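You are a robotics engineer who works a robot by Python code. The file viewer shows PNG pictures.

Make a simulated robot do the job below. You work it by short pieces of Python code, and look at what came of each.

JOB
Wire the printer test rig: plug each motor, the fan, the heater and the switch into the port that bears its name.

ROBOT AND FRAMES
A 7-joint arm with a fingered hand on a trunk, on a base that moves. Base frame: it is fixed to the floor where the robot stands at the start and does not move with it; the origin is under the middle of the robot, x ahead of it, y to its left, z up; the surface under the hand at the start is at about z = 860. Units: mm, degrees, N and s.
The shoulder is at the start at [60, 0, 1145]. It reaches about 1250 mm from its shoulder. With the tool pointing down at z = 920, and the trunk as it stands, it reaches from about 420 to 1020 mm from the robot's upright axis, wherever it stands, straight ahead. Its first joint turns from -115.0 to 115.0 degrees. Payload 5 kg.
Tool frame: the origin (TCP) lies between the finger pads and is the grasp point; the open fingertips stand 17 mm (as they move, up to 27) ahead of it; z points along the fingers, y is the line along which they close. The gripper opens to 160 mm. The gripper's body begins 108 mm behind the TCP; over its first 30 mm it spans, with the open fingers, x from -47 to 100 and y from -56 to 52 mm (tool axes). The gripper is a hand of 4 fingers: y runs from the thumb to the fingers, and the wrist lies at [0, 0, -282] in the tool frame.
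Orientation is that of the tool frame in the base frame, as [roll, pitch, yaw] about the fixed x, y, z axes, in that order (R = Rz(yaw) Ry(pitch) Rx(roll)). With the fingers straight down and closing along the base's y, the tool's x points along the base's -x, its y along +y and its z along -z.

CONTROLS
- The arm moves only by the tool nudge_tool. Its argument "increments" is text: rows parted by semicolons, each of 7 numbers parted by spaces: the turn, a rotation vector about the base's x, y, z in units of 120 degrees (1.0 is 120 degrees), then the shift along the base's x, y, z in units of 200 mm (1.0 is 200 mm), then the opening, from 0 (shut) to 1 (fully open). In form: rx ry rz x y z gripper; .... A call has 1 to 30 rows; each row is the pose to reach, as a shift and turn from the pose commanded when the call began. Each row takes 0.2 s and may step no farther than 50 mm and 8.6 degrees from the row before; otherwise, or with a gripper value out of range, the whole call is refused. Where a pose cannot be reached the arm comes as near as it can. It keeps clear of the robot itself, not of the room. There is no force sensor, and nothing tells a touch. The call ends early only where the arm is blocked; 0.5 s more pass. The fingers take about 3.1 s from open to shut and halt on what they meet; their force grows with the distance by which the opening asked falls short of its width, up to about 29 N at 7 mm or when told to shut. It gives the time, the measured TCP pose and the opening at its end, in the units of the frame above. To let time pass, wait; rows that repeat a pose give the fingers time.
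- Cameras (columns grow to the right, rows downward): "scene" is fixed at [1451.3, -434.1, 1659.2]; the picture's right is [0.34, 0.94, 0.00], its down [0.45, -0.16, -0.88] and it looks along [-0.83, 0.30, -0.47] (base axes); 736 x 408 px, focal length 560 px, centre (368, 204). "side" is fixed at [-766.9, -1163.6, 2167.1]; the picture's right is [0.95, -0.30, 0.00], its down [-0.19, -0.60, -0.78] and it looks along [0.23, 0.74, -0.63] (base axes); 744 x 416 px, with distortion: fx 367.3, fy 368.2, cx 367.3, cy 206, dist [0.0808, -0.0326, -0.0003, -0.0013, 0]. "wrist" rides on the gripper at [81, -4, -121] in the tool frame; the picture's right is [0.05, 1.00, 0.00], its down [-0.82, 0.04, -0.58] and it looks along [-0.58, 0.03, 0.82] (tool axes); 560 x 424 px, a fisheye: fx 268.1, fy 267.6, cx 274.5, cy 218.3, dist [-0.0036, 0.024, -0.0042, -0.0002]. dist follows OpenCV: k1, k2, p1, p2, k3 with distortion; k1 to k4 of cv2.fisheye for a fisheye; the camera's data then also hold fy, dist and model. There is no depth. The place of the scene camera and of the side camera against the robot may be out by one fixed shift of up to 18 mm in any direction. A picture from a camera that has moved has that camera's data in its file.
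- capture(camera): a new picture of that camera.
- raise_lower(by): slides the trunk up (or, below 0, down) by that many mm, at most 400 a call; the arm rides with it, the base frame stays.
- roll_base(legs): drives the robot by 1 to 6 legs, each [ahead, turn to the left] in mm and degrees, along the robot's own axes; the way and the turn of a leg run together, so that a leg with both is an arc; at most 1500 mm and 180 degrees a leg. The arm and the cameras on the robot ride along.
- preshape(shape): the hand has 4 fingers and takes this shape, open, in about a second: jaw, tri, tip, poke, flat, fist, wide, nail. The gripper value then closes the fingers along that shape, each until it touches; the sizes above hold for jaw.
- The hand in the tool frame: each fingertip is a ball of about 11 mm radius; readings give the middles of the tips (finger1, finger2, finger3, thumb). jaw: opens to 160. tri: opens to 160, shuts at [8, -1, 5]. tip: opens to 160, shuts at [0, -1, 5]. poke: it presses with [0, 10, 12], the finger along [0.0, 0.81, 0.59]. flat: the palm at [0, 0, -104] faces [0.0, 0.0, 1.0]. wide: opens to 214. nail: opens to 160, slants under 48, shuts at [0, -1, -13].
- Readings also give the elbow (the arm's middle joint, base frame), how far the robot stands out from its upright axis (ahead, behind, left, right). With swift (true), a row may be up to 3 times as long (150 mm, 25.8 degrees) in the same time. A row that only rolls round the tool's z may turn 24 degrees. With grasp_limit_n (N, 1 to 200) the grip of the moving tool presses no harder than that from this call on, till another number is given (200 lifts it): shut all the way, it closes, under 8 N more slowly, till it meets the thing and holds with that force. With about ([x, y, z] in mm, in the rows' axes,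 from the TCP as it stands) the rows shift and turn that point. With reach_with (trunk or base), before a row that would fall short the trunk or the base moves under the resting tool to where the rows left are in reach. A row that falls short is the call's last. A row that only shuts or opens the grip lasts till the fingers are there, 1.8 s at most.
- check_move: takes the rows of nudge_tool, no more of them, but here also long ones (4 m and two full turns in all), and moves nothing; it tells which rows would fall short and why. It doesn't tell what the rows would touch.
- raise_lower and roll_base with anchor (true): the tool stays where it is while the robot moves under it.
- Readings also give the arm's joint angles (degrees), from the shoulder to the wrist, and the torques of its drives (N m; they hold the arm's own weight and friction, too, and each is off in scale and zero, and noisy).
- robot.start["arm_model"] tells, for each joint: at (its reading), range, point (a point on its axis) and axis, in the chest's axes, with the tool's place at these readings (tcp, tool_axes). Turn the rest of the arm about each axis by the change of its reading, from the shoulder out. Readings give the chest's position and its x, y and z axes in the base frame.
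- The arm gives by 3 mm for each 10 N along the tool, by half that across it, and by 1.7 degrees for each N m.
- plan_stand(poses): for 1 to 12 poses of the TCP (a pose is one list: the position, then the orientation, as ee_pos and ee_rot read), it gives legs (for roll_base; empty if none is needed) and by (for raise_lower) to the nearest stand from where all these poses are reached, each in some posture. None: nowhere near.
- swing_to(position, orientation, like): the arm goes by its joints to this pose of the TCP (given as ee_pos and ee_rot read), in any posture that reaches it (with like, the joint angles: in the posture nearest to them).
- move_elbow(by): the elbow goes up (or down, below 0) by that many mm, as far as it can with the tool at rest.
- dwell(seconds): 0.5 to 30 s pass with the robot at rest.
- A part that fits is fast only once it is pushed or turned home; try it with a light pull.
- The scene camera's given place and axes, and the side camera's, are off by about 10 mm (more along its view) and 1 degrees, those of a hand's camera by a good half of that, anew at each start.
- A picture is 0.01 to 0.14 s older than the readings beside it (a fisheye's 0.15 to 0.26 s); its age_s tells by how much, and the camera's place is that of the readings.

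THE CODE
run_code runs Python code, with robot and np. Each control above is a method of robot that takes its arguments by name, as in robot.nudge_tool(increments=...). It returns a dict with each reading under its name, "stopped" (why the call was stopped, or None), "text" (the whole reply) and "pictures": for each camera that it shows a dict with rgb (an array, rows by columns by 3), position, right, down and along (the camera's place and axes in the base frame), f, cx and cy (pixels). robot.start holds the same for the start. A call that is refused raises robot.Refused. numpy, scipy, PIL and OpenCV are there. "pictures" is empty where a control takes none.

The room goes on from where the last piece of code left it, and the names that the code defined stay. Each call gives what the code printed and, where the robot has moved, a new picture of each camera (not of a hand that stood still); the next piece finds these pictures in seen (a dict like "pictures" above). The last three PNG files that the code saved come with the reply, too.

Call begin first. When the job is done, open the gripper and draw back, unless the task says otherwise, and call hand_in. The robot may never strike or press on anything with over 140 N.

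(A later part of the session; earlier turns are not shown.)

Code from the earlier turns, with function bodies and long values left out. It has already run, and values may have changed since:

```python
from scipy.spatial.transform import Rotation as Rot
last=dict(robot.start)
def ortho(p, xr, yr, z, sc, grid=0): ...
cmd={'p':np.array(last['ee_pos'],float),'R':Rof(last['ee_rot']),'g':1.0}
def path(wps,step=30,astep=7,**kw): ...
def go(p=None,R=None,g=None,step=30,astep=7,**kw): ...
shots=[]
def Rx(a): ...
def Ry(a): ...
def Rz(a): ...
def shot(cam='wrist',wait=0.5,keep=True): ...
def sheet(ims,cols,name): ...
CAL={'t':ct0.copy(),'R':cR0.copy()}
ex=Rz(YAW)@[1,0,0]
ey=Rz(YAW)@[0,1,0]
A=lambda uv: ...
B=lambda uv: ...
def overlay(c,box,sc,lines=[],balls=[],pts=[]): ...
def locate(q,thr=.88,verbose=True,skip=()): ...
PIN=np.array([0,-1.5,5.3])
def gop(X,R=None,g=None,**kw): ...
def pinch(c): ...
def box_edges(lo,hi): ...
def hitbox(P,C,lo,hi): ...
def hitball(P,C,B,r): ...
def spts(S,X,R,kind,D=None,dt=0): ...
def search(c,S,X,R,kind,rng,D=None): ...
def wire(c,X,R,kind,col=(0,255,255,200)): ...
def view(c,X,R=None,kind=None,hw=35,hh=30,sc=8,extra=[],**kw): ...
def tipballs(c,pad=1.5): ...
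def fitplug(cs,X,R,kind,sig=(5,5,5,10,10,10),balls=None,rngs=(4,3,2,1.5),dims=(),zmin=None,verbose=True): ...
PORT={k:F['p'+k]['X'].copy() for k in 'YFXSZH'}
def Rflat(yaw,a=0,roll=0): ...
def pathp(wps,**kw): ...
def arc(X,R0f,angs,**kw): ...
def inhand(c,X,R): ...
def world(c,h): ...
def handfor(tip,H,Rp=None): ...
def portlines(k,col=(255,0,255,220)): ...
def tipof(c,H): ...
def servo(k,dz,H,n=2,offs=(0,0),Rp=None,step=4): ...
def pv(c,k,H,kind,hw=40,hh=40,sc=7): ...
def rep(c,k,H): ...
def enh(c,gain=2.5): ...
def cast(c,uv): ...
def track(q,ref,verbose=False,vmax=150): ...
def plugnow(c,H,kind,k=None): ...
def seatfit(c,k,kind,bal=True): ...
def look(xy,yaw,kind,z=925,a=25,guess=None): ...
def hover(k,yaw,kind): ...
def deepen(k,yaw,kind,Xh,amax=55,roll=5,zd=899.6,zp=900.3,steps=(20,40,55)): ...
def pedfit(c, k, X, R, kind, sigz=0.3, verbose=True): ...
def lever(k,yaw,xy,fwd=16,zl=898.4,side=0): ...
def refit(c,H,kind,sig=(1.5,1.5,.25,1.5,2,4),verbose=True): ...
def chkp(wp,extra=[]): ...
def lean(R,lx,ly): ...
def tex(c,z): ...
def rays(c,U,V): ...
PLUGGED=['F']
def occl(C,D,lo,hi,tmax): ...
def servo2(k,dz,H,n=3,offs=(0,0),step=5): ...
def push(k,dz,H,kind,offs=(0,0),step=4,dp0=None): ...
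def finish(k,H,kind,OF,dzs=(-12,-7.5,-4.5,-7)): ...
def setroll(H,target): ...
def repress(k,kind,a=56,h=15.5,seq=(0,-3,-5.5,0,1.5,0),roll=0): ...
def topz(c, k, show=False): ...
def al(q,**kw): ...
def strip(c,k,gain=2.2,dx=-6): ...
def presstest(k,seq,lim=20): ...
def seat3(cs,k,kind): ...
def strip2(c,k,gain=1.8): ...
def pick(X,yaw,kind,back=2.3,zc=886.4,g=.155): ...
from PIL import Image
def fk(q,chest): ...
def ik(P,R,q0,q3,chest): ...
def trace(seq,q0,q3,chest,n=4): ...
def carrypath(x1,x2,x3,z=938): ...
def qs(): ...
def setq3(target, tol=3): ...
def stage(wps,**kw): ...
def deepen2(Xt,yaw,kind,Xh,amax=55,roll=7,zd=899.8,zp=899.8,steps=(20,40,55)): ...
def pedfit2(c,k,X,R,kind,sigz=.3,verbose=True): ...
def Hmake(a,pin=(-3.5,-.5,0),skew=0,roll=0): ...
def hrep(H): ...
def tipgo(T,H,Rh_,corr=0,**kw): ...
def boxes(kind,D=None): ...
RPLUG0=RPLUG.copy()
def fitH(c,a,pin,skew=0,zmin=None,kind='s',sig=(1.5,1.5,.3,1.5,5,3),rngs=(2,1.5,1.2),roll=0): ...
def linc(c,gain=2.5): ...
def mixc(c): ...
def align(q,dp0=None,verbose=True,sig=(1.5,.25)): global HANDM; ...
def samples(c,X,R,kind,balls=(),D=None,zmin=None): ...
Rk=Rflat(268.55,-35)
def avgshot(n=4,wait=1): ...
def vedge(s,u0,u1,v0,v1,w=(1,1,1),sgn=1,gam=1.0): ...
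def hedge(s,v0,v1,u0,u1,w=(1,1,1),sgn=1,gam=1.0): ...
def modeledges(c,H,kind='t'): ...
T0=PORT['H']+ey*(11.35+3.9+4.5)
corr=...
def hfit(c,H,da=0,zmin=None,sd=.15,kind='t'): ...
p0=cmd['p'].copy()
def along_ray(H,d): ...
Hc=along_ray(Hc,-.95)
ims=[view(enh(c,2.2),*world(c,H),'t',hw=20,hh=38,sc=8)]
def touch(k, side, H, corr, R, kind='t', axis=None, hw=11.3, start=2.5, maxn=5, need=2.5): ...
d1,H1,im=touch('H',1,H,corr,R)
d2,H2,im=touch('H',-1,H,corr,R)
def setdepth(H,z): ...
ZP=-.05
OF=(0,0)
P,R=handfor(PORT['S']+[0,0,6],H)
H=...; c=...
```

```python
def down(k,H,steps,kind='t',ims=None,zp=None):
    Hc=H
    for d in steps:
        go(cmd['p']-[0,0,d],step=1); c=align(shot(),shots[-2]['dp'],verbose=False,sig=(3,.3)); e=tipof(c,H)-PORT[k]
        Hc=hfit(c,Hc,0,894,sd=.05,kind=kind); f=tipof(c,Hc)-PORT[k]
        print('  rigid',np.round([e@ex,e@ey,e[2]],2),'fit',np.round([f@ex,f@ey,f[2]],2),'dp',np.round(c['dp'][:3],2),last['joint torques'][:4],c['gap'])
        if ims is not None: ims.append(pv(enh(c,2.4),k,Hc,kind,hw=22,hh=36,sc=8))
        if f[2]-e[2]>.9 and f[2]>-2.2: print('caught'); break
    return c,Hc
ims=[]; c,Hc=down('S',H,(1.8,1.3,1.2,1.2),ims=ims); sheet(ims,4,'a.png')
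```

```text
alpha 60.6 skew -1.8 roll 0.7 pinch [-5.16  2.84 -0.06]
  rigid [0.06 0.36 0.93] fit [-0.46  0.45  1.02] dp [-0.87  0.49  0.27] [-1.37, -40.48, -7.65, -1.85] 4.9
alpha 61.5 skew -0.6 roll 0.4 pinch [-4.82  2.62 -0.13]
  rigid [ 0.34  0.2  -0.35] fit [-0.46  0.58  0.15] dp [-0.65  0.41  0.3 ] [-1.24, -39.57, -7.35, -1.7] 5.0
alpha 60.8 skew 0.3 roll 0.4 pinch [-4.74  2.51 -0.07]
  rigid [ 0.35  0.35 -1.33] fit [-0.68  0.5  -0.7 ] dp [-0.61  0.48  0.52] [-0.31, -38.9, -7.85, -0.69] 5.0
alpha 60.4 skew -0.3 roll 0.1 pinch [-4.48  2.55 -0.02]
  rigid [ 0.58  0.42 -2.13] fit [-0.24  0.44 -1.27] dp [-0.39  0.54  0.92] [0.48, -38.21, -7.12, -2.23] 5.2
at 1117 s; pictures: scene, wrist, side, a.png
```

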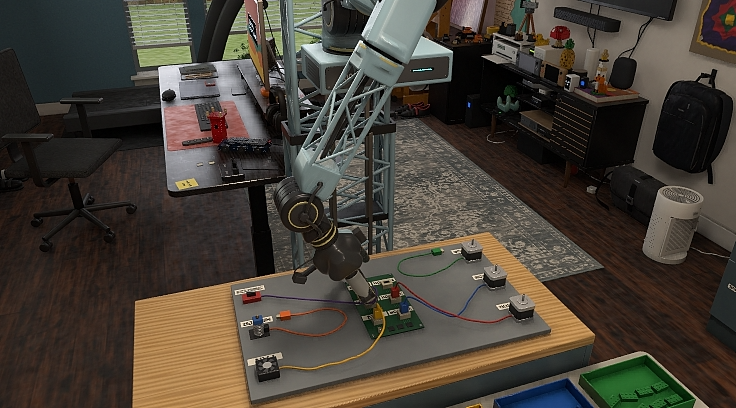

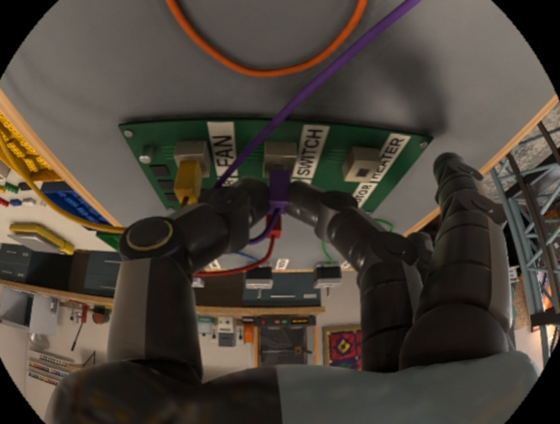

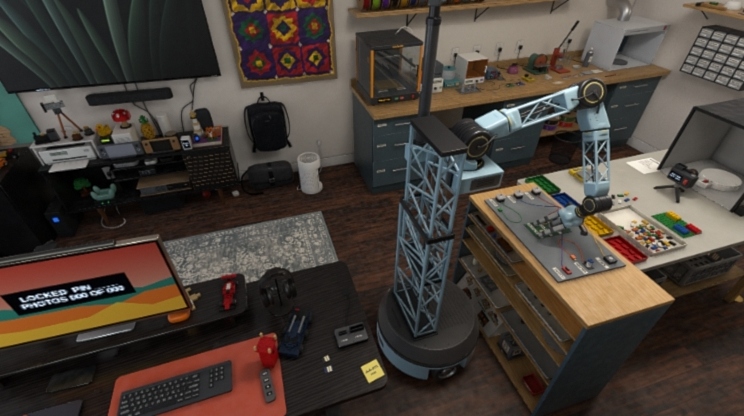

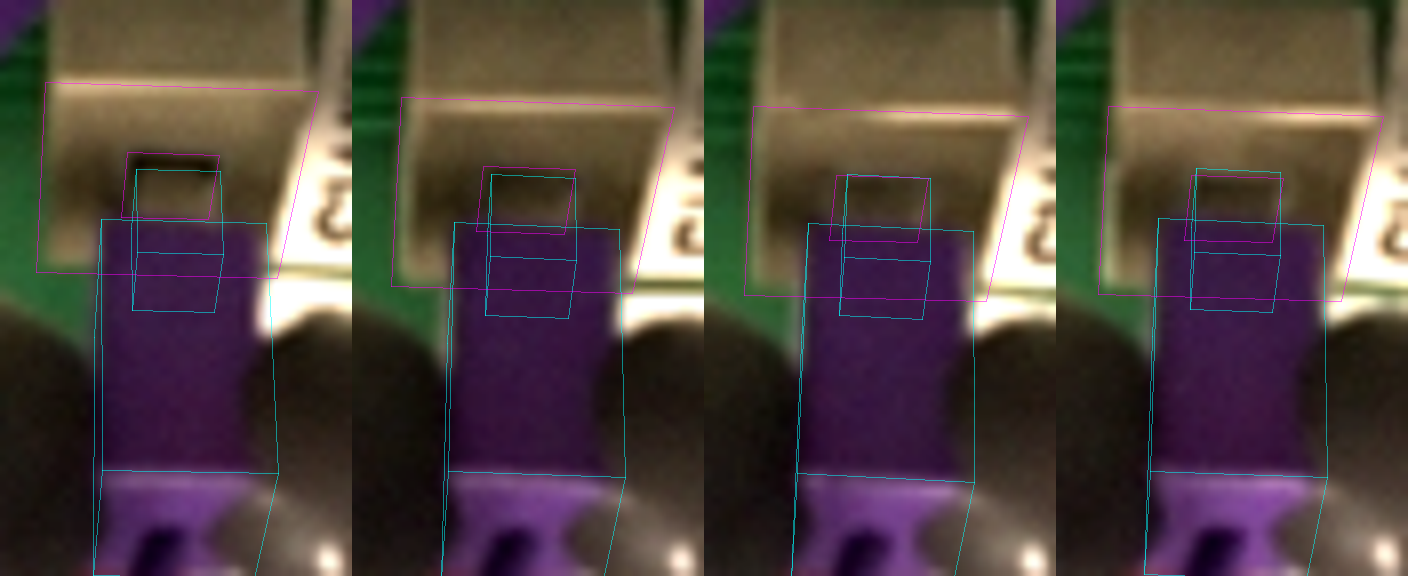

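```python
ims=[]
go(cmd['p']+[0,0,1.5],step=1); go(cmd['p']+ex*.25-ey*.9,step=1)
c,Hc=down('S',Hc,(0.01,1.0,1.0,1.0),ims=ims); sheet(ims,4,'a.png')
```

```text
alpha 62.0 skew 0.4 roll -0.0 pinch [-4.77  2.98 -0.15]
  rigid [ 0.34 -0.65 -0.09] fit [-0.41 -0.15 -0.32] dp [-0.2   0.29  0.61] [-0.56, -40.87, -7.29, -1.77] 5.2
alpha 62.6 skew 0.8 roll 0.1 pinch [-4.45  2.92 -0.2 ]
  rigid [ 0.33 -0.7  -0.79] fit [-0.5  -0.02 -0.66] dp [-0.14  0.24  0.91] [-0.78, -38.83, -8.21, -1.16] 5.2
alpha 61.9 skew 0.8 roll 0.3 pinch [-4.02  2.84 -0.16]
  rigid [ 0.58 -0.48 -1.44] fit [-0.14 -0.06 -0.9 ] dp [0.13 0.47 1.25] [-1.4, -39.02, -6.97, -1.73] 5.0
alpha 61.8 skew 0.6 roll 0.4 pinch [-3.43  2.66 -0.16]
  rigid [ 0.54 -0.39 -2.1 ] fit [ 0.08  0.01 -0.99] dp [0.11 0.57 1.59] [-0.98, -37.55, -7.43, -0.69] 5.0
caught
at 1123 s; pictures: scene, wrist, side, a.png
```

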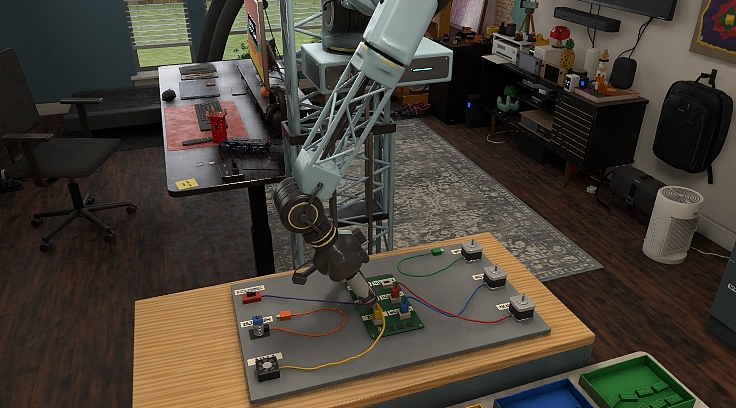

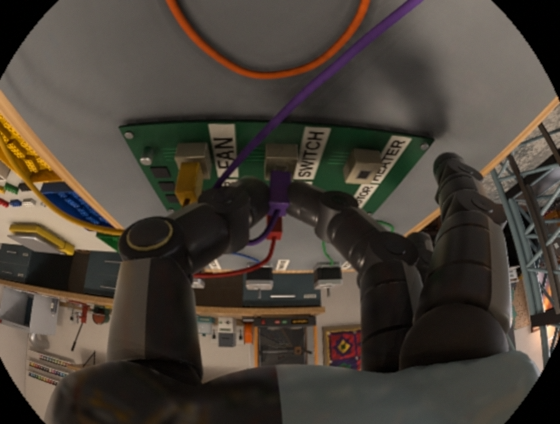

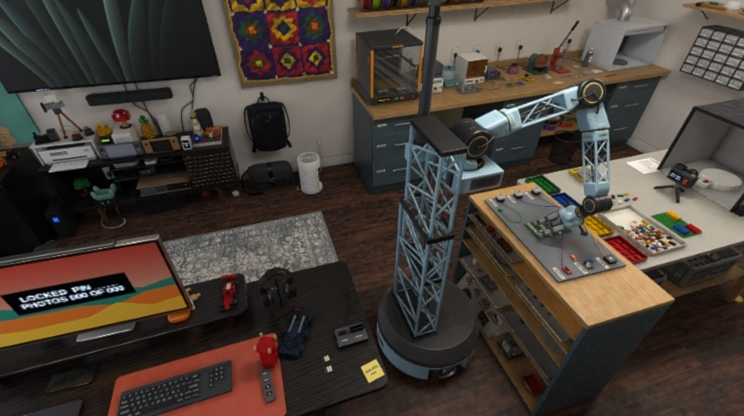

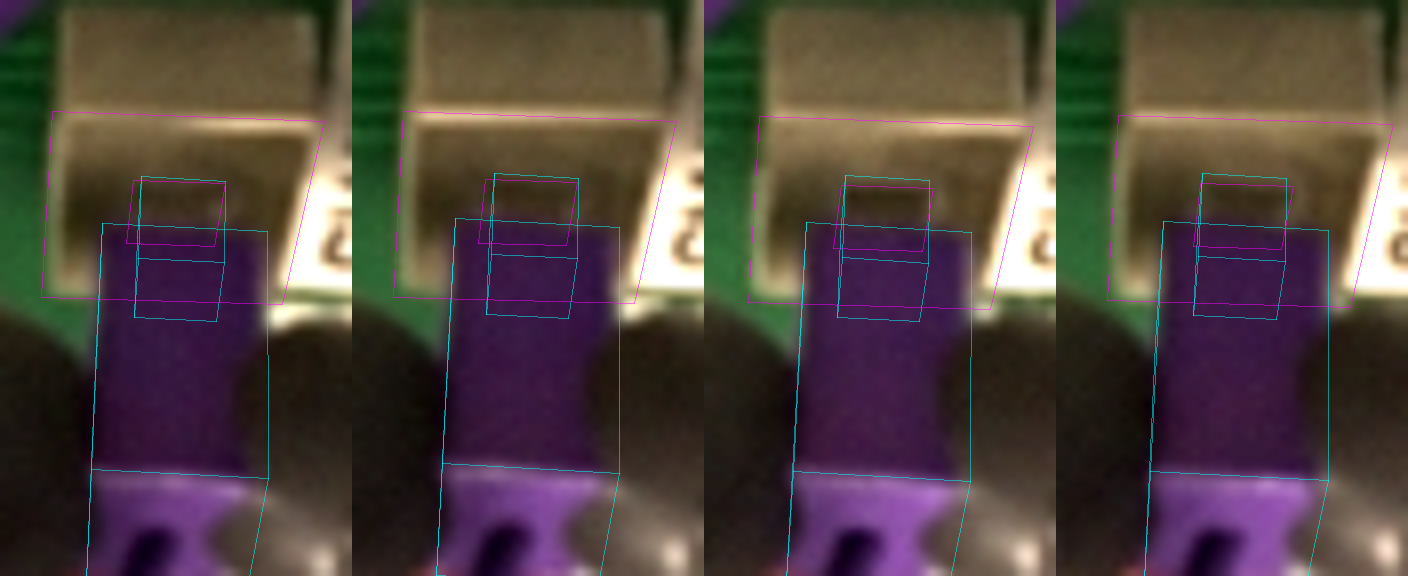

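```python
go(cmd['p']+[0,0,2.2],step=1)
for i,s in enumerate(shots[:104]):
    pp=s['cp']+s['cR']@PIN
    if np.hypot(*(pp-PORT['F'])[:2])<12 and i>50:
        print(i,np.round(pp,1),np.round(s['dp'][:3],2) if 'dp' in s else None,s['gap'],np.round(Rot.from_matrix(s['cR']).as_euler('xyz',degrees=True),1))
```

```text
62 [ 609.5 -131.   912. ] [ 0.34 -0.45  0.11] 16.1 [-180.     0.    88.6]
63 [ 608.  -130.5  906. ] [-0.44 -0.81  0.26] 16.1 [-180.     0.    88.6]
64 [ 608.  -130.5  904. ] [-0.32 -0.7   0.79] 16.4 [-180.     0.    88.6]
65 [ 608.  -130.5  902.5] [-0.32 -0.7   1.65] 16.5 [-180.     0.    88.6]
66 [ 608.  -130.5  901. ] [-0.54 -0.75  1.78] 16.4 [-180.     0.    88.6]
67 [ 608.  -130.5  899.5] [-0.73 -0.78  1.6 ] 16.3 [-180.     0.    88.6]
68 [ 608.  -130.5  900.2] [-0.76 -0.64  0.5 ] 15.6 [180.  -15.   88.5]
69 [ 608.  -130.5  900.2] [-0.21 -0.69  0.65] 13.9 [179. -30.  89.]
70 [ 608.  -130.5  900.2] [-0.26 -0.67  0.52] 13.3 [175.3 -44.9  91.9]
71 [ 608.  -130.5  900.2] [-0.39 -0.21  0.14] 9.6 [171.3 -54.7  95.6]
72 [ 608.  -130.5  900.2] [-0.36 -0.37  0.31] 8.6 [171.3 -54.7  95.6]
73 [ 608.  -130.5  900.2] [-0.29 -0.31  0.23] 17.0 [171.3 -54.7  95.6]
74 [ 608.  -130.5  900.2] [-0.41 -0.41  0.23] 12.3 [171.3 -54.7  95.6]
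75 [ 608.  -130.5  900.2] [-0.4  -0.42  0.24] 12.3 [171.3 -54.7  95.6]
76 [ 608.  -130.5  900.2] [-0.4  -0.28  0.07] 9.9 [171.3 -54.7  95.6]
77 [ 608.  -130.5  903.2] [-0.14 -0.45  0.12] 9.9 [171.3 -54.7  95.6]
78 [ 608.  -130.5  915.2] [-0.21 -0.19 -0.34] 9.9 [171.3 -54.7  95.6]
79 [ 608.5 -131.5  935.3] [ 0.19 -0.04  0.27] 9.9 [163.9  36.7 171.7]
80 [ 608.7 -131.5  915.9] [ 0.48 -0.3   0.46] 10.3 [163.9  36.7 171.7]
81 [ 608.2 -131.2  915.4] [0.25 0.02 0.25] 10.3 [163.9  36.7 171.7]
82 [ 608.4 -131.5  915.6] [0.12 0.38 0.08] 10.3 [163.9  36.7 171.7]
83 [ 608.4 -131.5  913.6] [ 0.06 -0.05  0.35] 10.6 [163.9  36.7 171.7]
84 [ 608.4 -131.5  912.1] [-0.11 -0.24  0.87] 10.4 [163.9  36.7 171.7]
85 [ 608.4 -131.5  910.6] [-0.29 -0.39  1.58] 10.5 [163.9  36.7 171.7]
86 [ 608.4 -131.8  909.1] [-0.09 -0.43  2.36] 10.5 [163.9  36.7 171.7]
87 [ 608.4 -131.8  907.6] [-0.43 -0.56  2.94] 10.5 [163.9  36.7 171.7]
88 [ 608.4 -131.8  906.1] [-0.55 -0.28  3.28] 10.5 [163.9  36.7 171.7]
89 [ 608.4 -131.8  904.6] [-0.31 -0.98  1.39] 11.0 [163.9  36.7 171.7]
90 [ 608.4 -131.8  903.1] [-0.58 -1.15  2.24] 10.9 [163.9  36.7 171.7]
91 [ 608.4 -131.8  901.6] [-0.61 -1.08  3.17] 11.3 [163.9  36.7 171.7]
92 [ 608.4 -131.8  904.6] [-0.26 -0.04  0.2 ] 25.3 [163.9  36.7 171.7]
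94 [ 609.6 -131.1  907.9] [ 0.26 -0.09 -0.4 ] 26.0 [-180.    32.   178.6]
95 [ 609.6 -131.1  907.9] [ 0.63 -0.17 -0.7 ] 14.1 [-180.    32.   178.6]
96 [ 609.6 -131.1  904.9] [ 0.74 -0.38  1.82] 13.7 [-180.    32.   178.6]
97 [ 609.6 -131.1  902.4] [ 0.86 -0.55  3.4 ] 13.7 [-180.    32.   178.6]
98 [ 609.6 -131.1  907.9] [ 0.82 -0.48 -1.21] 13.4 [-180.    32.   178.6]
99 [ 609.6 -131.1  909.4] [ 1.   -0.34 -2.3 ] 13.3 [-180.    32.   178.6]
100 [ 609.6 -131.1  910.4] [ 0.88 -0.14 -2.68] 12.7 [-180.    32.   178.6]
101 [ 609.6 -131.1  907.9] [ 0.33 -0.31 -0.71] 12.7 [-180.    32.   178.6]
102 [ 609.6 -131.1  907.9] [-0.17 -0.11 -0.5 ] 28.2 [-180.    32.   178.6]
at 1124 s; pictures: scene, wrist, side
```

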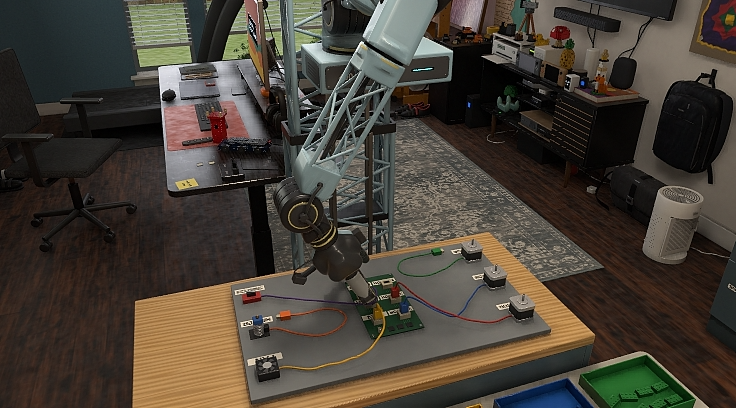

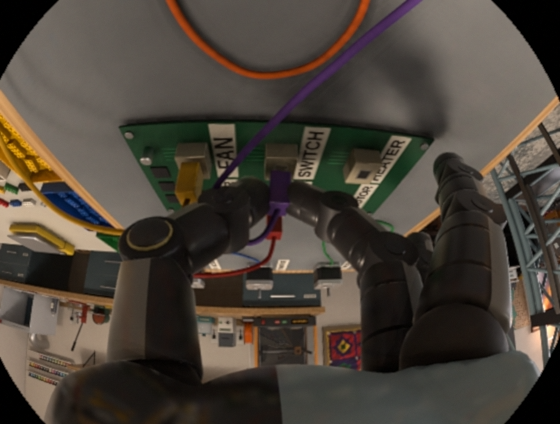

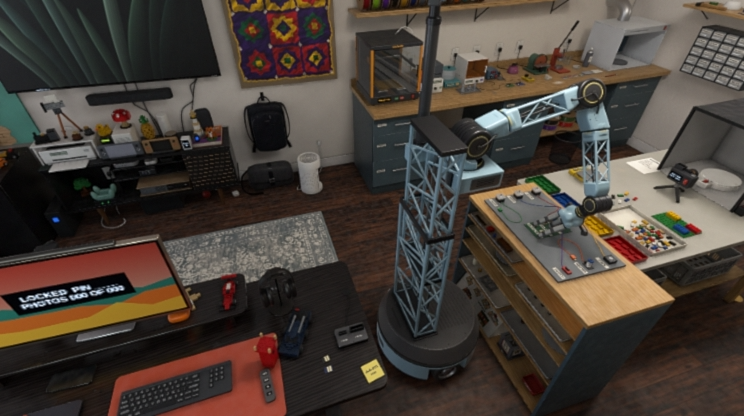

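```python
go(cmd['p']-[0,0,1.2],step=1); go(g=0.02,grasp_limit_n=14)
c=align(shot(),shots[-2]['dp'],verbose=False,sig=(3,.3)); H=hfit(c,Hc,0,894,sd=.05); X,R=world(c,H); f=tipof(c,H)-PORT['S']; pw=X-R[:,0]*4-PORT['S']
print('tip',np.round([f@ex,f@ey,f[2]],2),'top',np.round([pw@ex,pw@ey],2),c['gap'],c['dp'][:3]); ims=[pv(enh(c,2.4),'S',H,'t',hw=22,hh=40,sc=8)]
sh=-np.clip(pw@ex,-1.2,1.2)*ex-np.clip(pw@ey,-1.2,1.2)*ey
go(cmd['p']+sh-[0,0,1],step=1); go(cmd['p']-[0,0,5.5],step=1)
c=align(shot(),shots[-2]['dp']+[0,0,2,0,0,0],verbose=False,sig=(4,.3)); Hc=hfit(c,H,0,894,sd=.05); f=tipof(c,Hc)-PORT['S']; e=tipof(c,H)-PORT['S']
print('rigid',np.round([e@ex,e@ey,e[2]],2),'fit',np.round([f@ex,f@ey,f[2]],2),'dp',np.round(c['dp'][:3],2),last['joint torques'][:4],c['gap']); ims.append(pv(enh(c,2.4),'S',Hc,'t',hw=22,hh=40,sc=8))
sheet(ims,2,'a.png')
```

```text
alpha 63.2 skew 1.4 roll 0.4 pinch [-3.45  2.6  -0.24]
tip [-0.14  0.03 -0.67] top [ 1.27 -1.19] 5.0 [0.2  0.17 0.86]
alpha 60.8 skew 1.1 roll 0.2 pinch [-2.86  2.31 -0.12]
rigid [-1.42  1.15 -5.64] fit [-0.95  0.36 -5.11] dp [0.16 0.12 2.39] [-0.88, -36.55, -7.37, 0.08] 5.5
at 1129 s; pictures: scene, wrist, side, a.png
```

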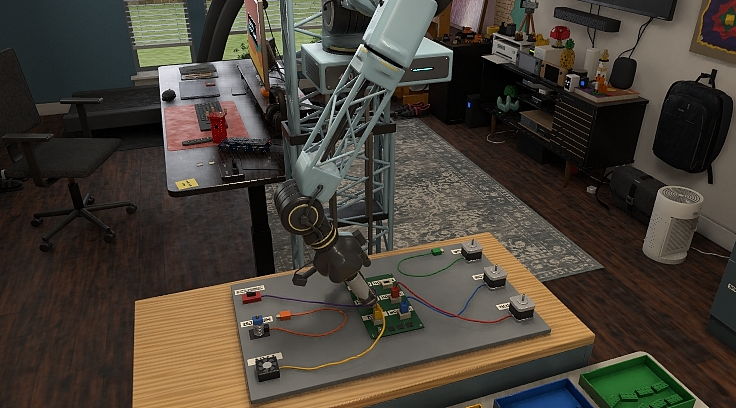

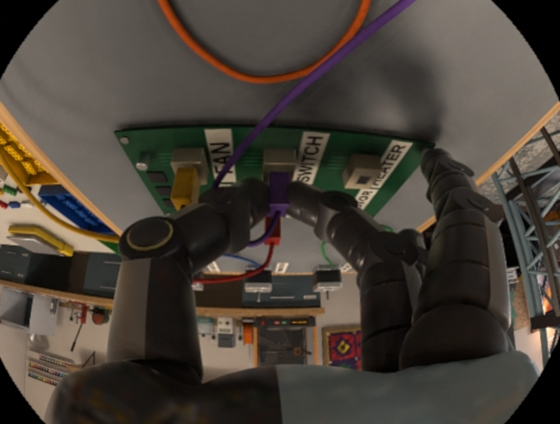

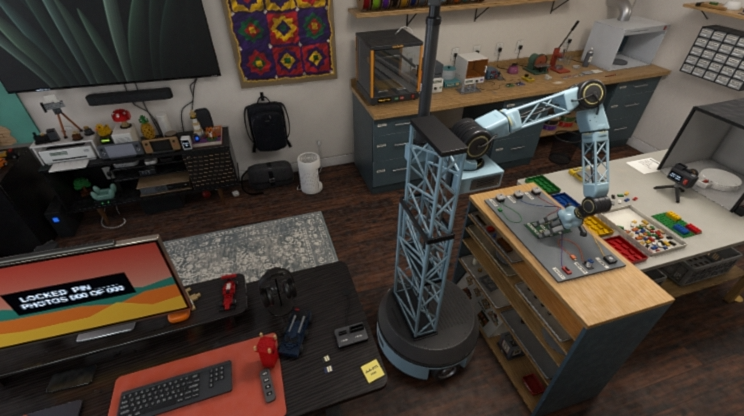

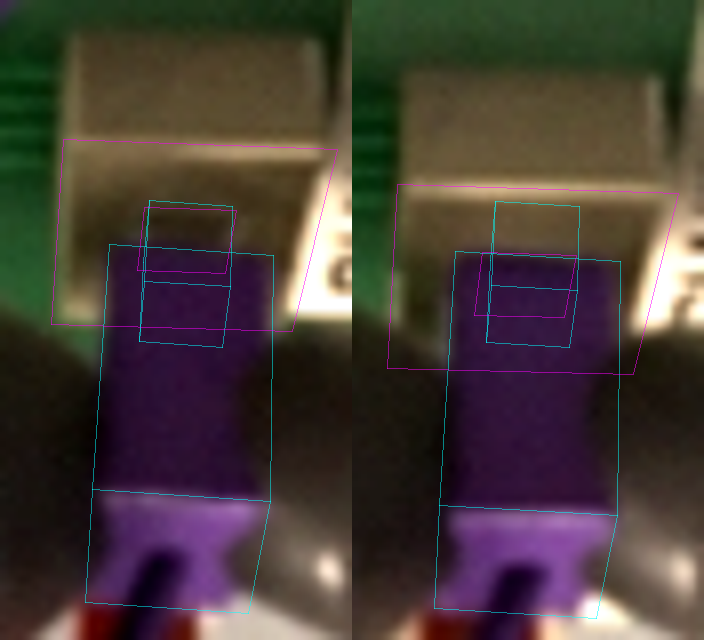

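```python
ims=[]
for d,lim in ((3,14),(2.5,22),(2,22)):
    go(cmd['p']-[0,0,d]+ex*.15,step=1,grasp_limit_n=lim)
    c=align(shot(),shots[-2]['dp']+[0,0,1,0,0,0],verbose=False,sig=(4,.3)); Hc=hfit(c,Hc,0,894,sd=.05); f=tipof(c,Hc)-PORT['S']
    print('fit',np.round([f@ex,f@ey,f[2]],2),'dp',np.round(c['dp'][:3],2),last['joint torques'][:4],c['gap']); ims.append(strip2(c,'S',2.4))
    if c['dp'][2]>6.3: break
go(cmd['p']+[0,0,min(5,c['dp'][2]-.8)],step=1.5,grasp_limit_n=8); c=al(shot()); ims.append(strip2(c,'S',2.4)); print(c['dp'])
sheet(ims,4,'a.png')
```

```text
alpha 61.7 skew -0.7 roll 0.1 pinch [-2.45  1.84 -0.15]
fit [-0.02  0.63 -7.24] dp [-0.19  0.09  2.97] [-1.94, -35.7, -6.32, -0.37] 5.5
alpha 61.6 skew -1.8 roll 0.0 pinch [-1.93  2.04 -0.15]
fit [ 0.15  0.59 -7.06] dp [-0.42  0.11  5.16] [-0.82, -34.29, -5.93, -1.34] 6.4
alpha 61.1 skew -2.3 roll -0.0 pinch [-1.79  2.06 -0.13]
fit [ 0.22  0.36 -7.25] dp [-0.65  0.03  6.86] [-0.49, -30.74, -6.02, -1.11] 6.4
[-0.59 -0.85  3.1  -0.02 -0.17 -0.15]
at 1134 s; pictures: scene, wrist, side, a.png
```

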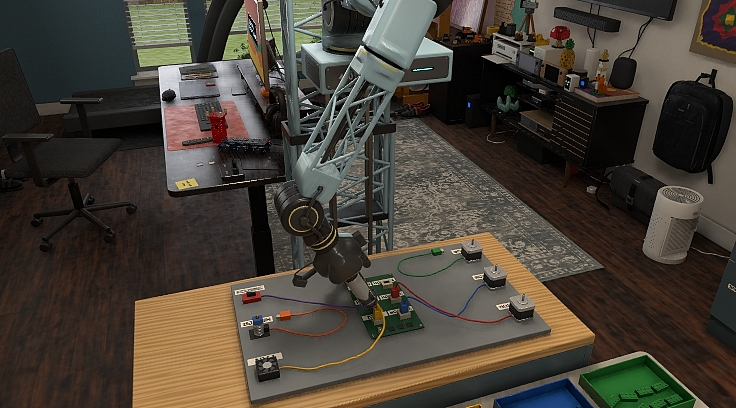

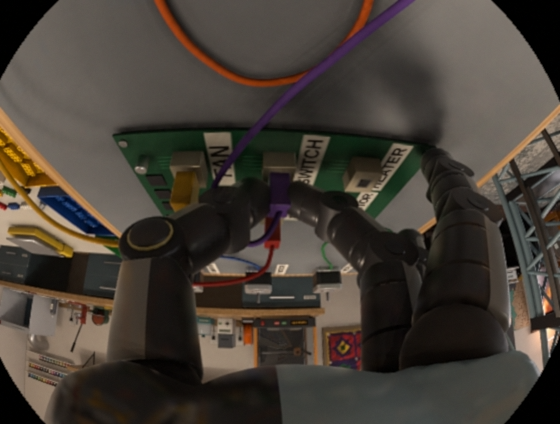

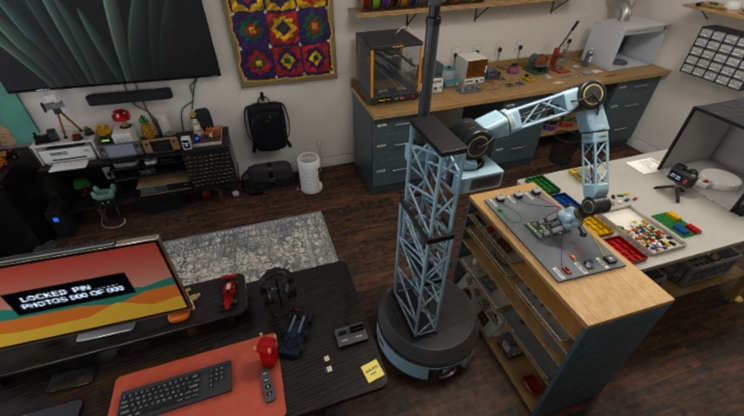

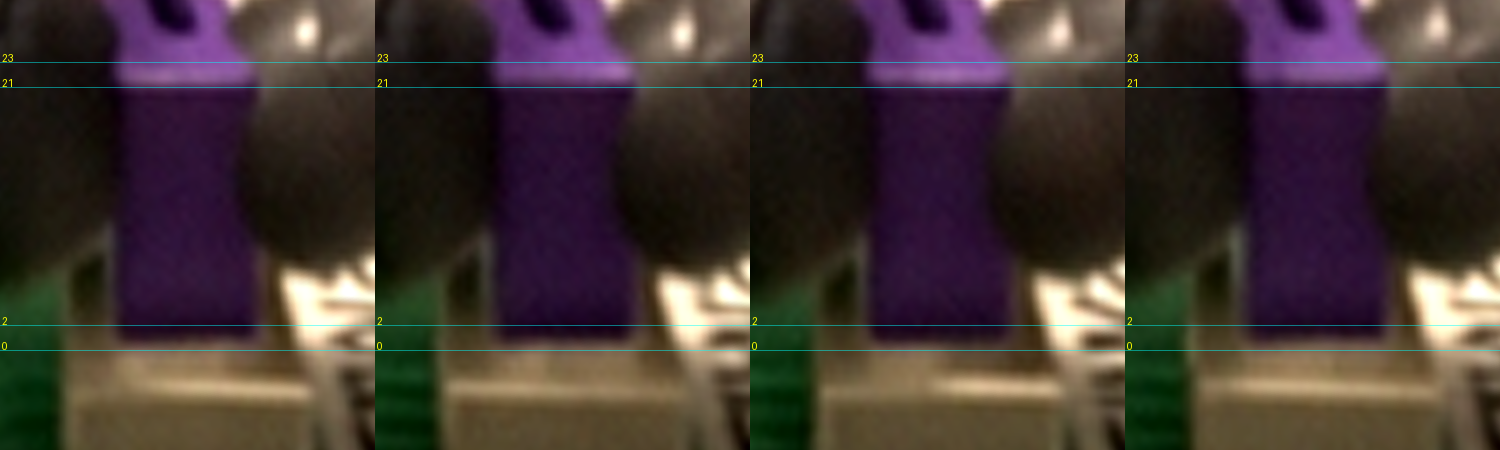

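```python
ims=[]; p0=cmd['p'].copy(); go(g=.02,grasp_limit_n=14)
for dz in (3,4.5,5.5,2,-2.5,2.5):
    go(p0+[0,0,dz],step=1.5); c=al(shot()); Hc=hfit(c,Hc,0,894,sd=.05); f=tipof(c,Hc)-PORT['S']
    print(dz,'fit',np.round([f@ex,f@ey,f[2]],2),'dp',np.round(c['dp'][:3],2),last['joint torques'][:4],c['gap']); ims.append(strip2(c,'S',2.4))
go(g=.02,grasp_limit_n=5); sheet(ims,3,'a.png')
```

```text
alpha 61.9 skew -1.9 roll 0.2 pinch [-2.7   1.97 -0.17]
3 fit [-0.03  0.41 -6.79] dp [-0.99 -0.12  0.21] [-1.66, -40.13, -7.1, -1.79] 4.5
alpha 61.3 skew -2.4 roll 0.0 pinch [-3.31  2.04 -0.14]
4.5 fit [ 0.01  0.45 -7.06] dp [-1.05  0.01 -0.93] [-1.86, -41.63, -7.64, -1.27] 4.5
alpha 60.7 skew -2.7 roll -0.0 pinch [-3.45  2.16 -0.1 ]
5.5 fit [-0.04  0.86 -7.1 ] dp [-0.96  0.67 -1.82] [-2.28, -42.05, -8.08, -1.42] 4.6
alpha 60.1 skew -2.9 roll -0.0 pinch [-2.77  2.11 -0.09]
2 fit [ 0.4  -0.42 -6.16] dp [-0.9  -0.48  1.92] [-1.06, -38.84, -6.45, -1.79] 5.3
alpha 59.7 skew -4.1 roll -0.1 pinch [-1.88  2.22 -0.1 ]
-2.5 fit [ 0.76 -0.66 -6.37] dp [-0.6  -0.57  5.32] [-0.8, -33.83, -6.82, -1.12] 5.9
alpha 58.8 skew -6.4 roll -0.5 pinch [-2.46  1.89 -0.2 ]
2.5 fit [ 1.63 -1.32 -5.79] dp [-0.73 -0.93  1.42] [-1.85, -39.66, -7.22, -1.1] 3.7
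at 1144 s; pictures: scene, wrist, side, a.png
```

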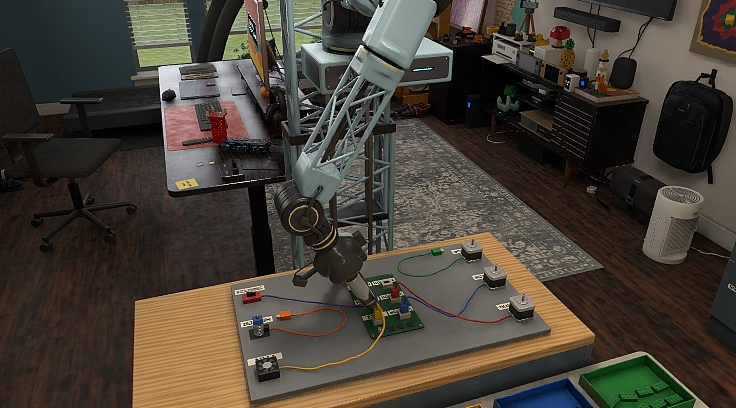

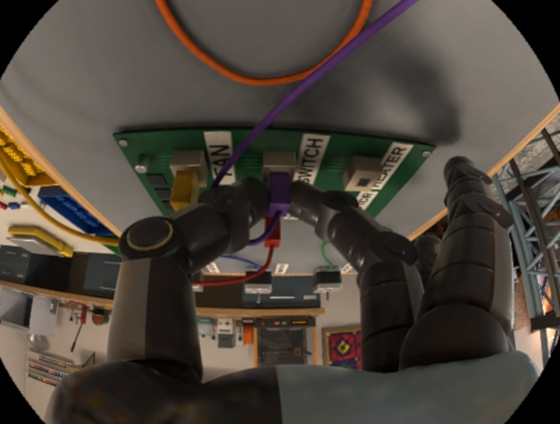

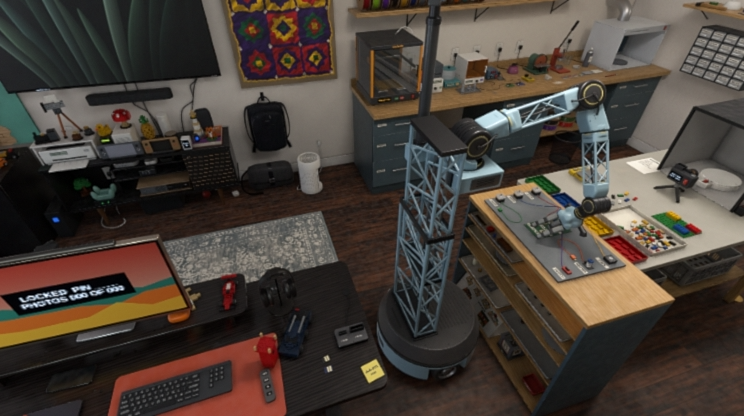

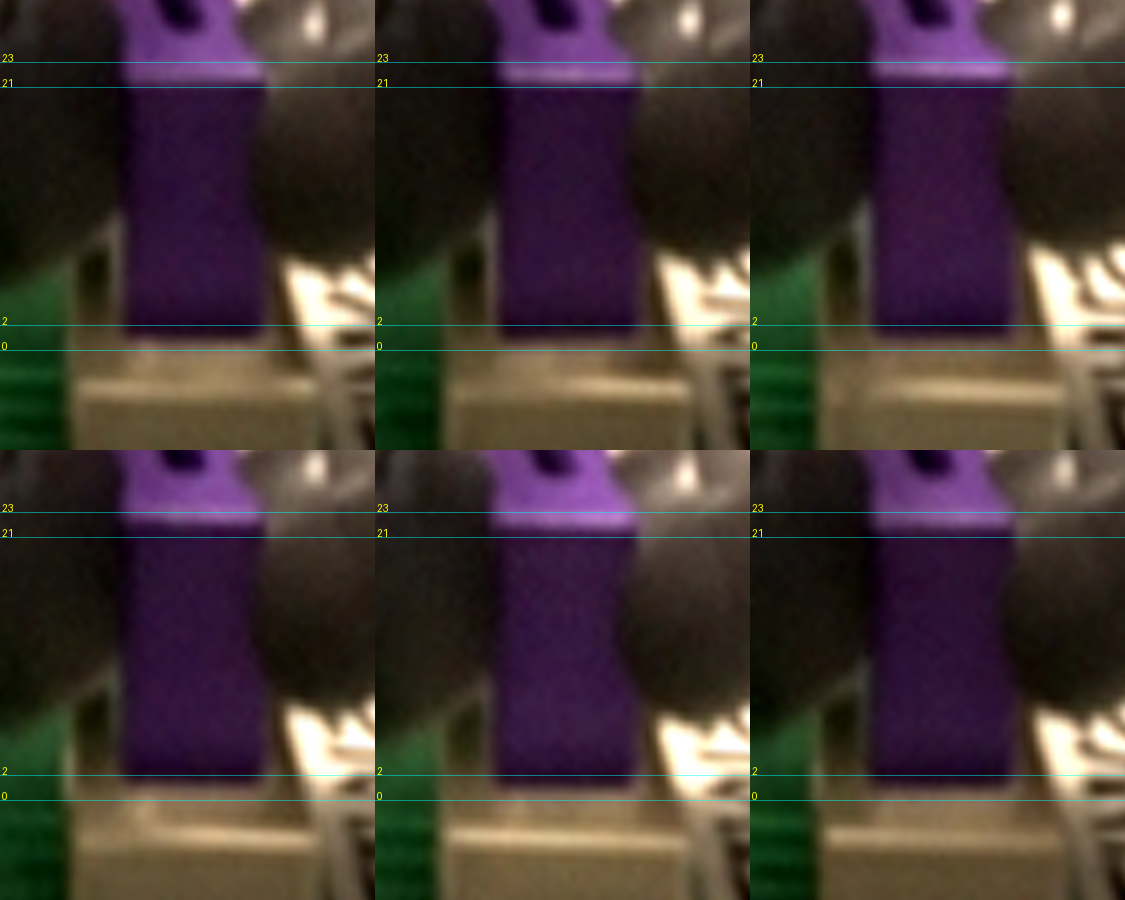

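```python
p0=cmd['p'].copy()+[0,0,1]
path([(p0-ex*.8,None,.06),(p0-ex*1.7,None,.095),(p0-ex*2.5,None,.125)],grasp_limit_n=5); c=al(shot(wait=1)); print(c['gap'],c['tips']); ims=[strip2(c,'S',2.4)]
PLUGGED.append('S')
go(cmd['p']-ey*12+[0,0,2],step=3); go(cmd['p']-ey*18+[0,0,4],step=4); c=al(shot()); ims.append(strip2(c,'S',2.4)); sheet(ims,2,'a.png')
q=robot.capture(camera='scene')['pictures']['scene']; Image.fromarray(q['rgb']).crop((230,255,420,340)).resize((1140,510),Image.BICUBIC).save('b.png')
```

```text
20.0 [[30.3, 125.5, -15.0], [-0.4, 19.5, 6.1], [-30.7, 124.9, -14.9], [0.2, -23.3, 4.1]]
at 1150 s; pictures: scene, wrist, side, a.png, b.png
```

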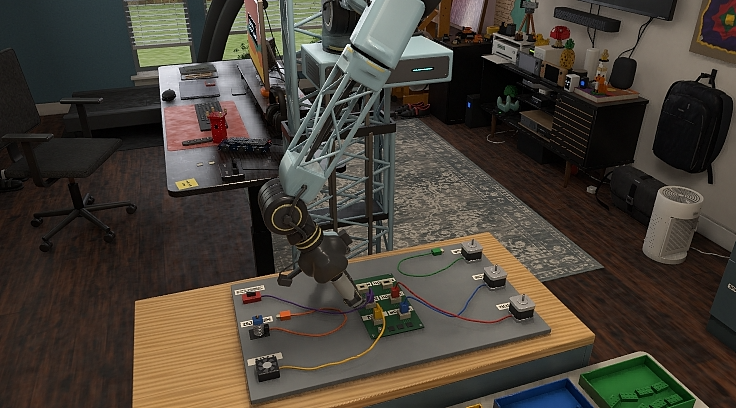

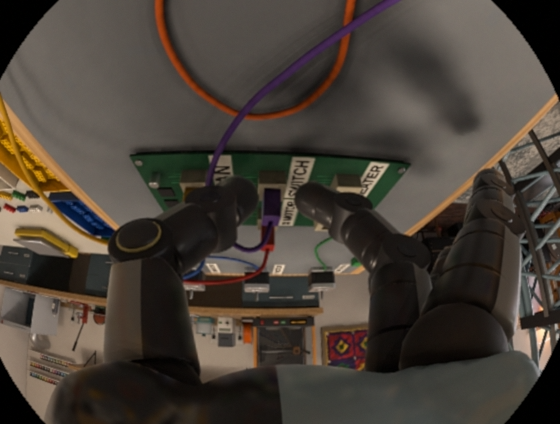

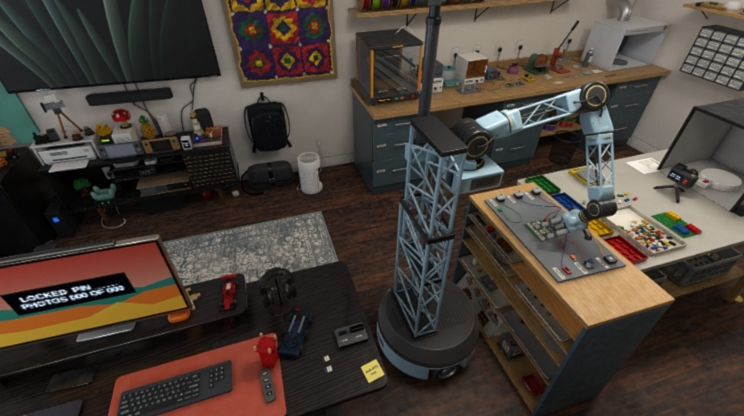

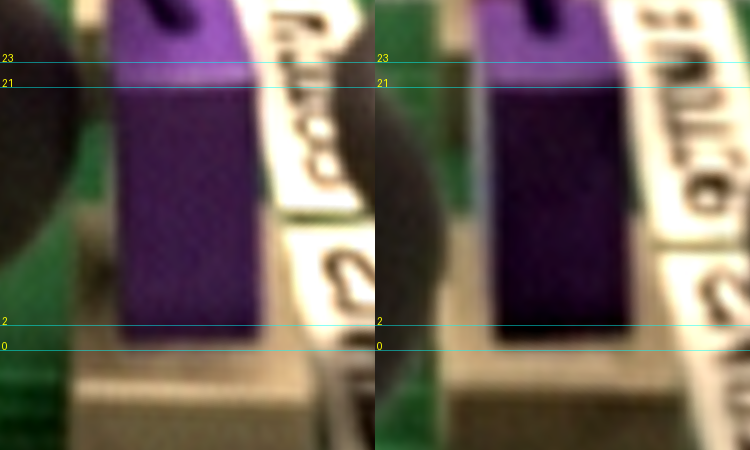

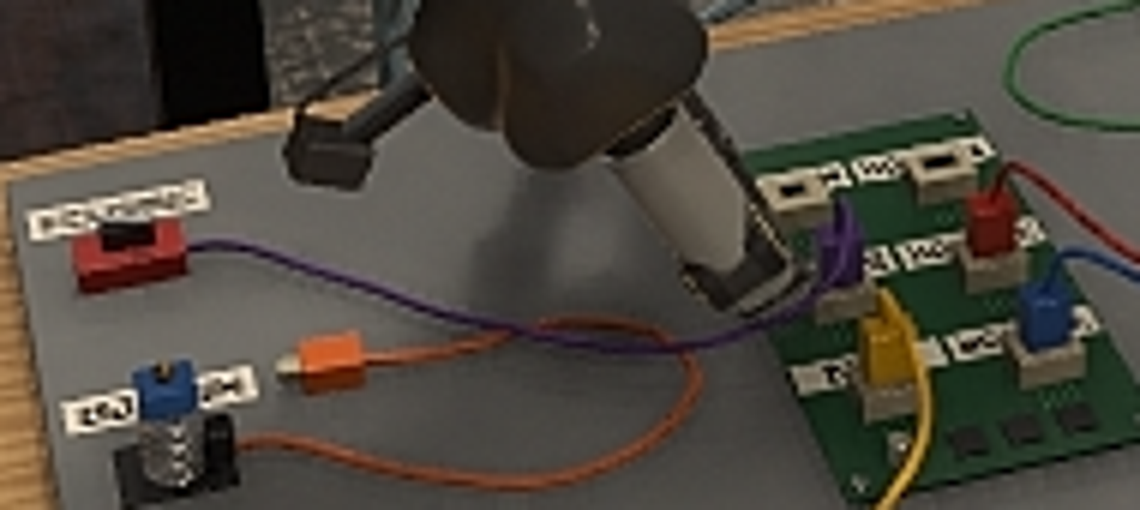

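```python
RPLUG=RPLUG0
go(cmd['p']-cmd['R'][:,2]*35,step=6); go(cmd['p']+[0,0,30],step=10)
ok=stage([([530,-230,1000],Rflat(270,0)),([520,-275,985],Rflat(272,22))],step=15,astep=5)
go(g=.3,grasp_limit_n=200); c=locate(shot(wait=1))
ortho(enh(c,1.4),(380,700),(-410,-110),878,3.2,grid=20).save('a.png')
```

```text
every row is in reach
[ 530 -230 1000] [-13.   60.7 -46.1 122.5 -98.2 -39.3 -93.5] 19.1
every row is in reach
[ 520 -275  985] [ -21.8   66.7  -47.2  126.   -76.8  -20.8 -106.9] 19.1
loc ['s4', 'lS', 'lH', 'pZ', 'pH', 'mH', 'mF', 'mS'] dp [-0.76  0.46 -0.29  0.03  0.14  0.22] meas [ 1.57  0.57 -0.91] rms 0.05821727200125425
at 1158 s; pictures: scene, wrist, side, a.png
```

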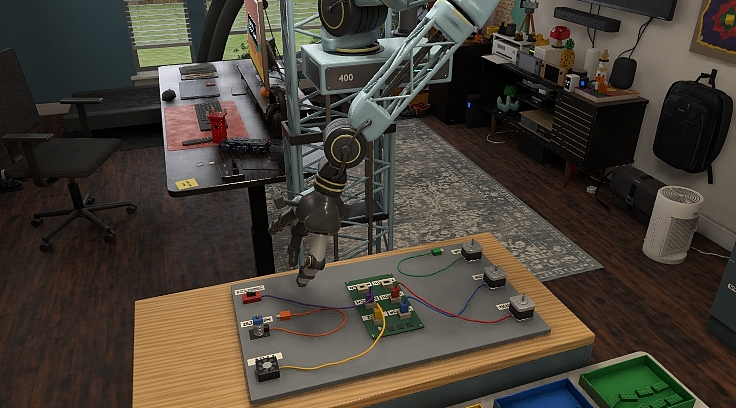

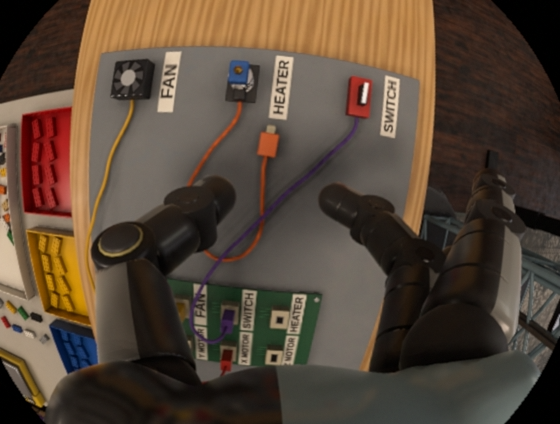

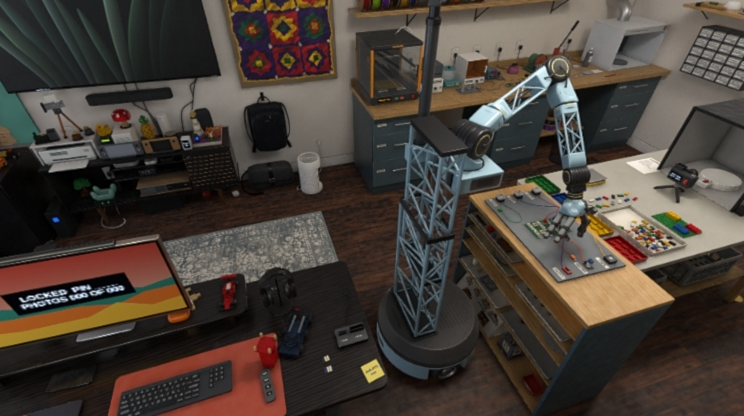

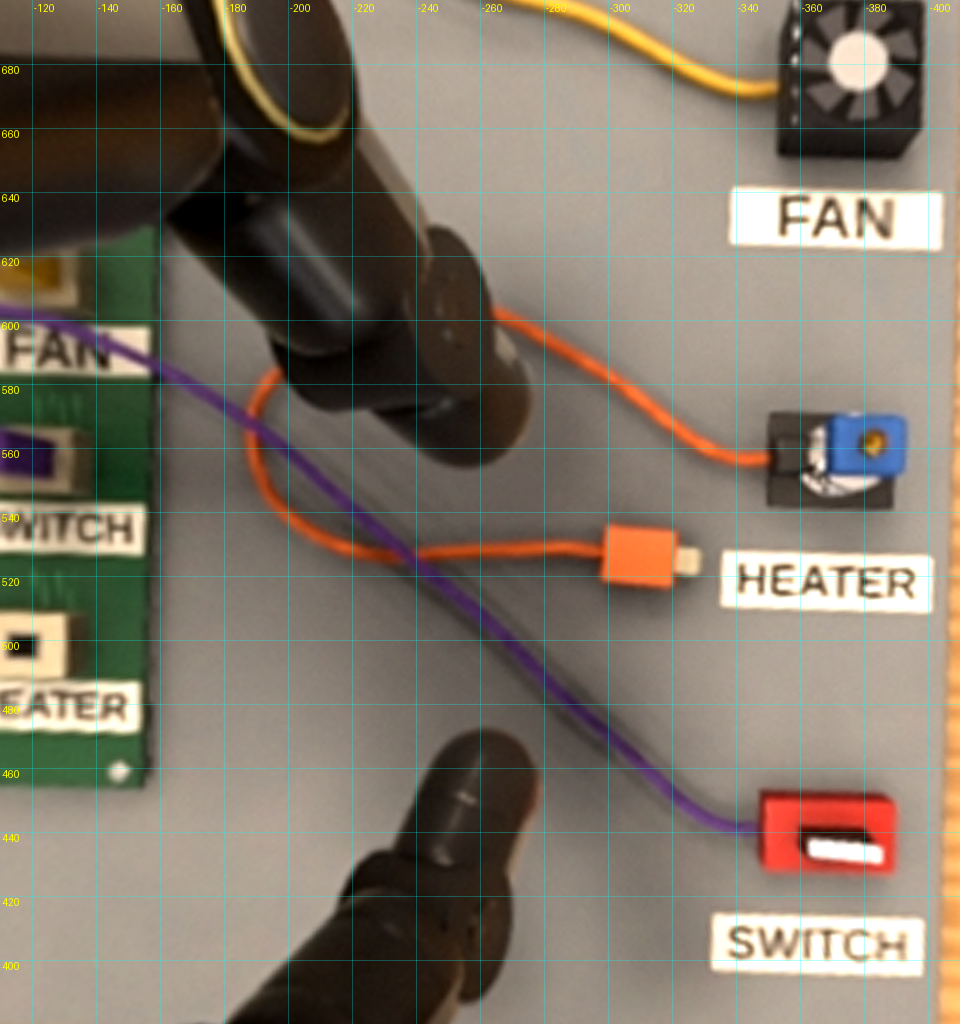

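```python
gop([526,-300,935],Rflat(263,15),.175,step=12,astep=4); c=locate(shot())
X,R=fitplug([c],[526,-309,881],Rz(266),'s',sig=(4,4,.1,.3,.3,8),rngs=(3,2,1.5),balls=[tipballs(c)])
Xo=X; yo=np.degrees(np.arctan2(R[1,0],R[0,0]))%360; print(Xo,yo,qs())
view(enh(c,1.2),X,R,'s',hw=50,hh=40,sc=9).save('a.png')
```

```text
loc ['s4', 'lS', 'pH', 'mH', 'mF', 'mS'] dp [-1.21  0.47 -0.24  0.12  0.05  0.12] meas [ 1.02 -0.14  0.58] rms 0.11422419691074215
fit [ 526.09 -309.29  881.01] d [ 0.28  0.11  0.01  0.01  0.02 -1.56] sd [0.12 0.19 0.1  0.3  0.3  0.89] med 0.2632407059696834 123
[ 526.09 -309.29  881.01] 264.4376566018877 [-11.9  69.4 -42.9 118.8 -87.1 -24.6 -92.6]
at 1160 s; pictures: scene, wrist, side, a.png
```

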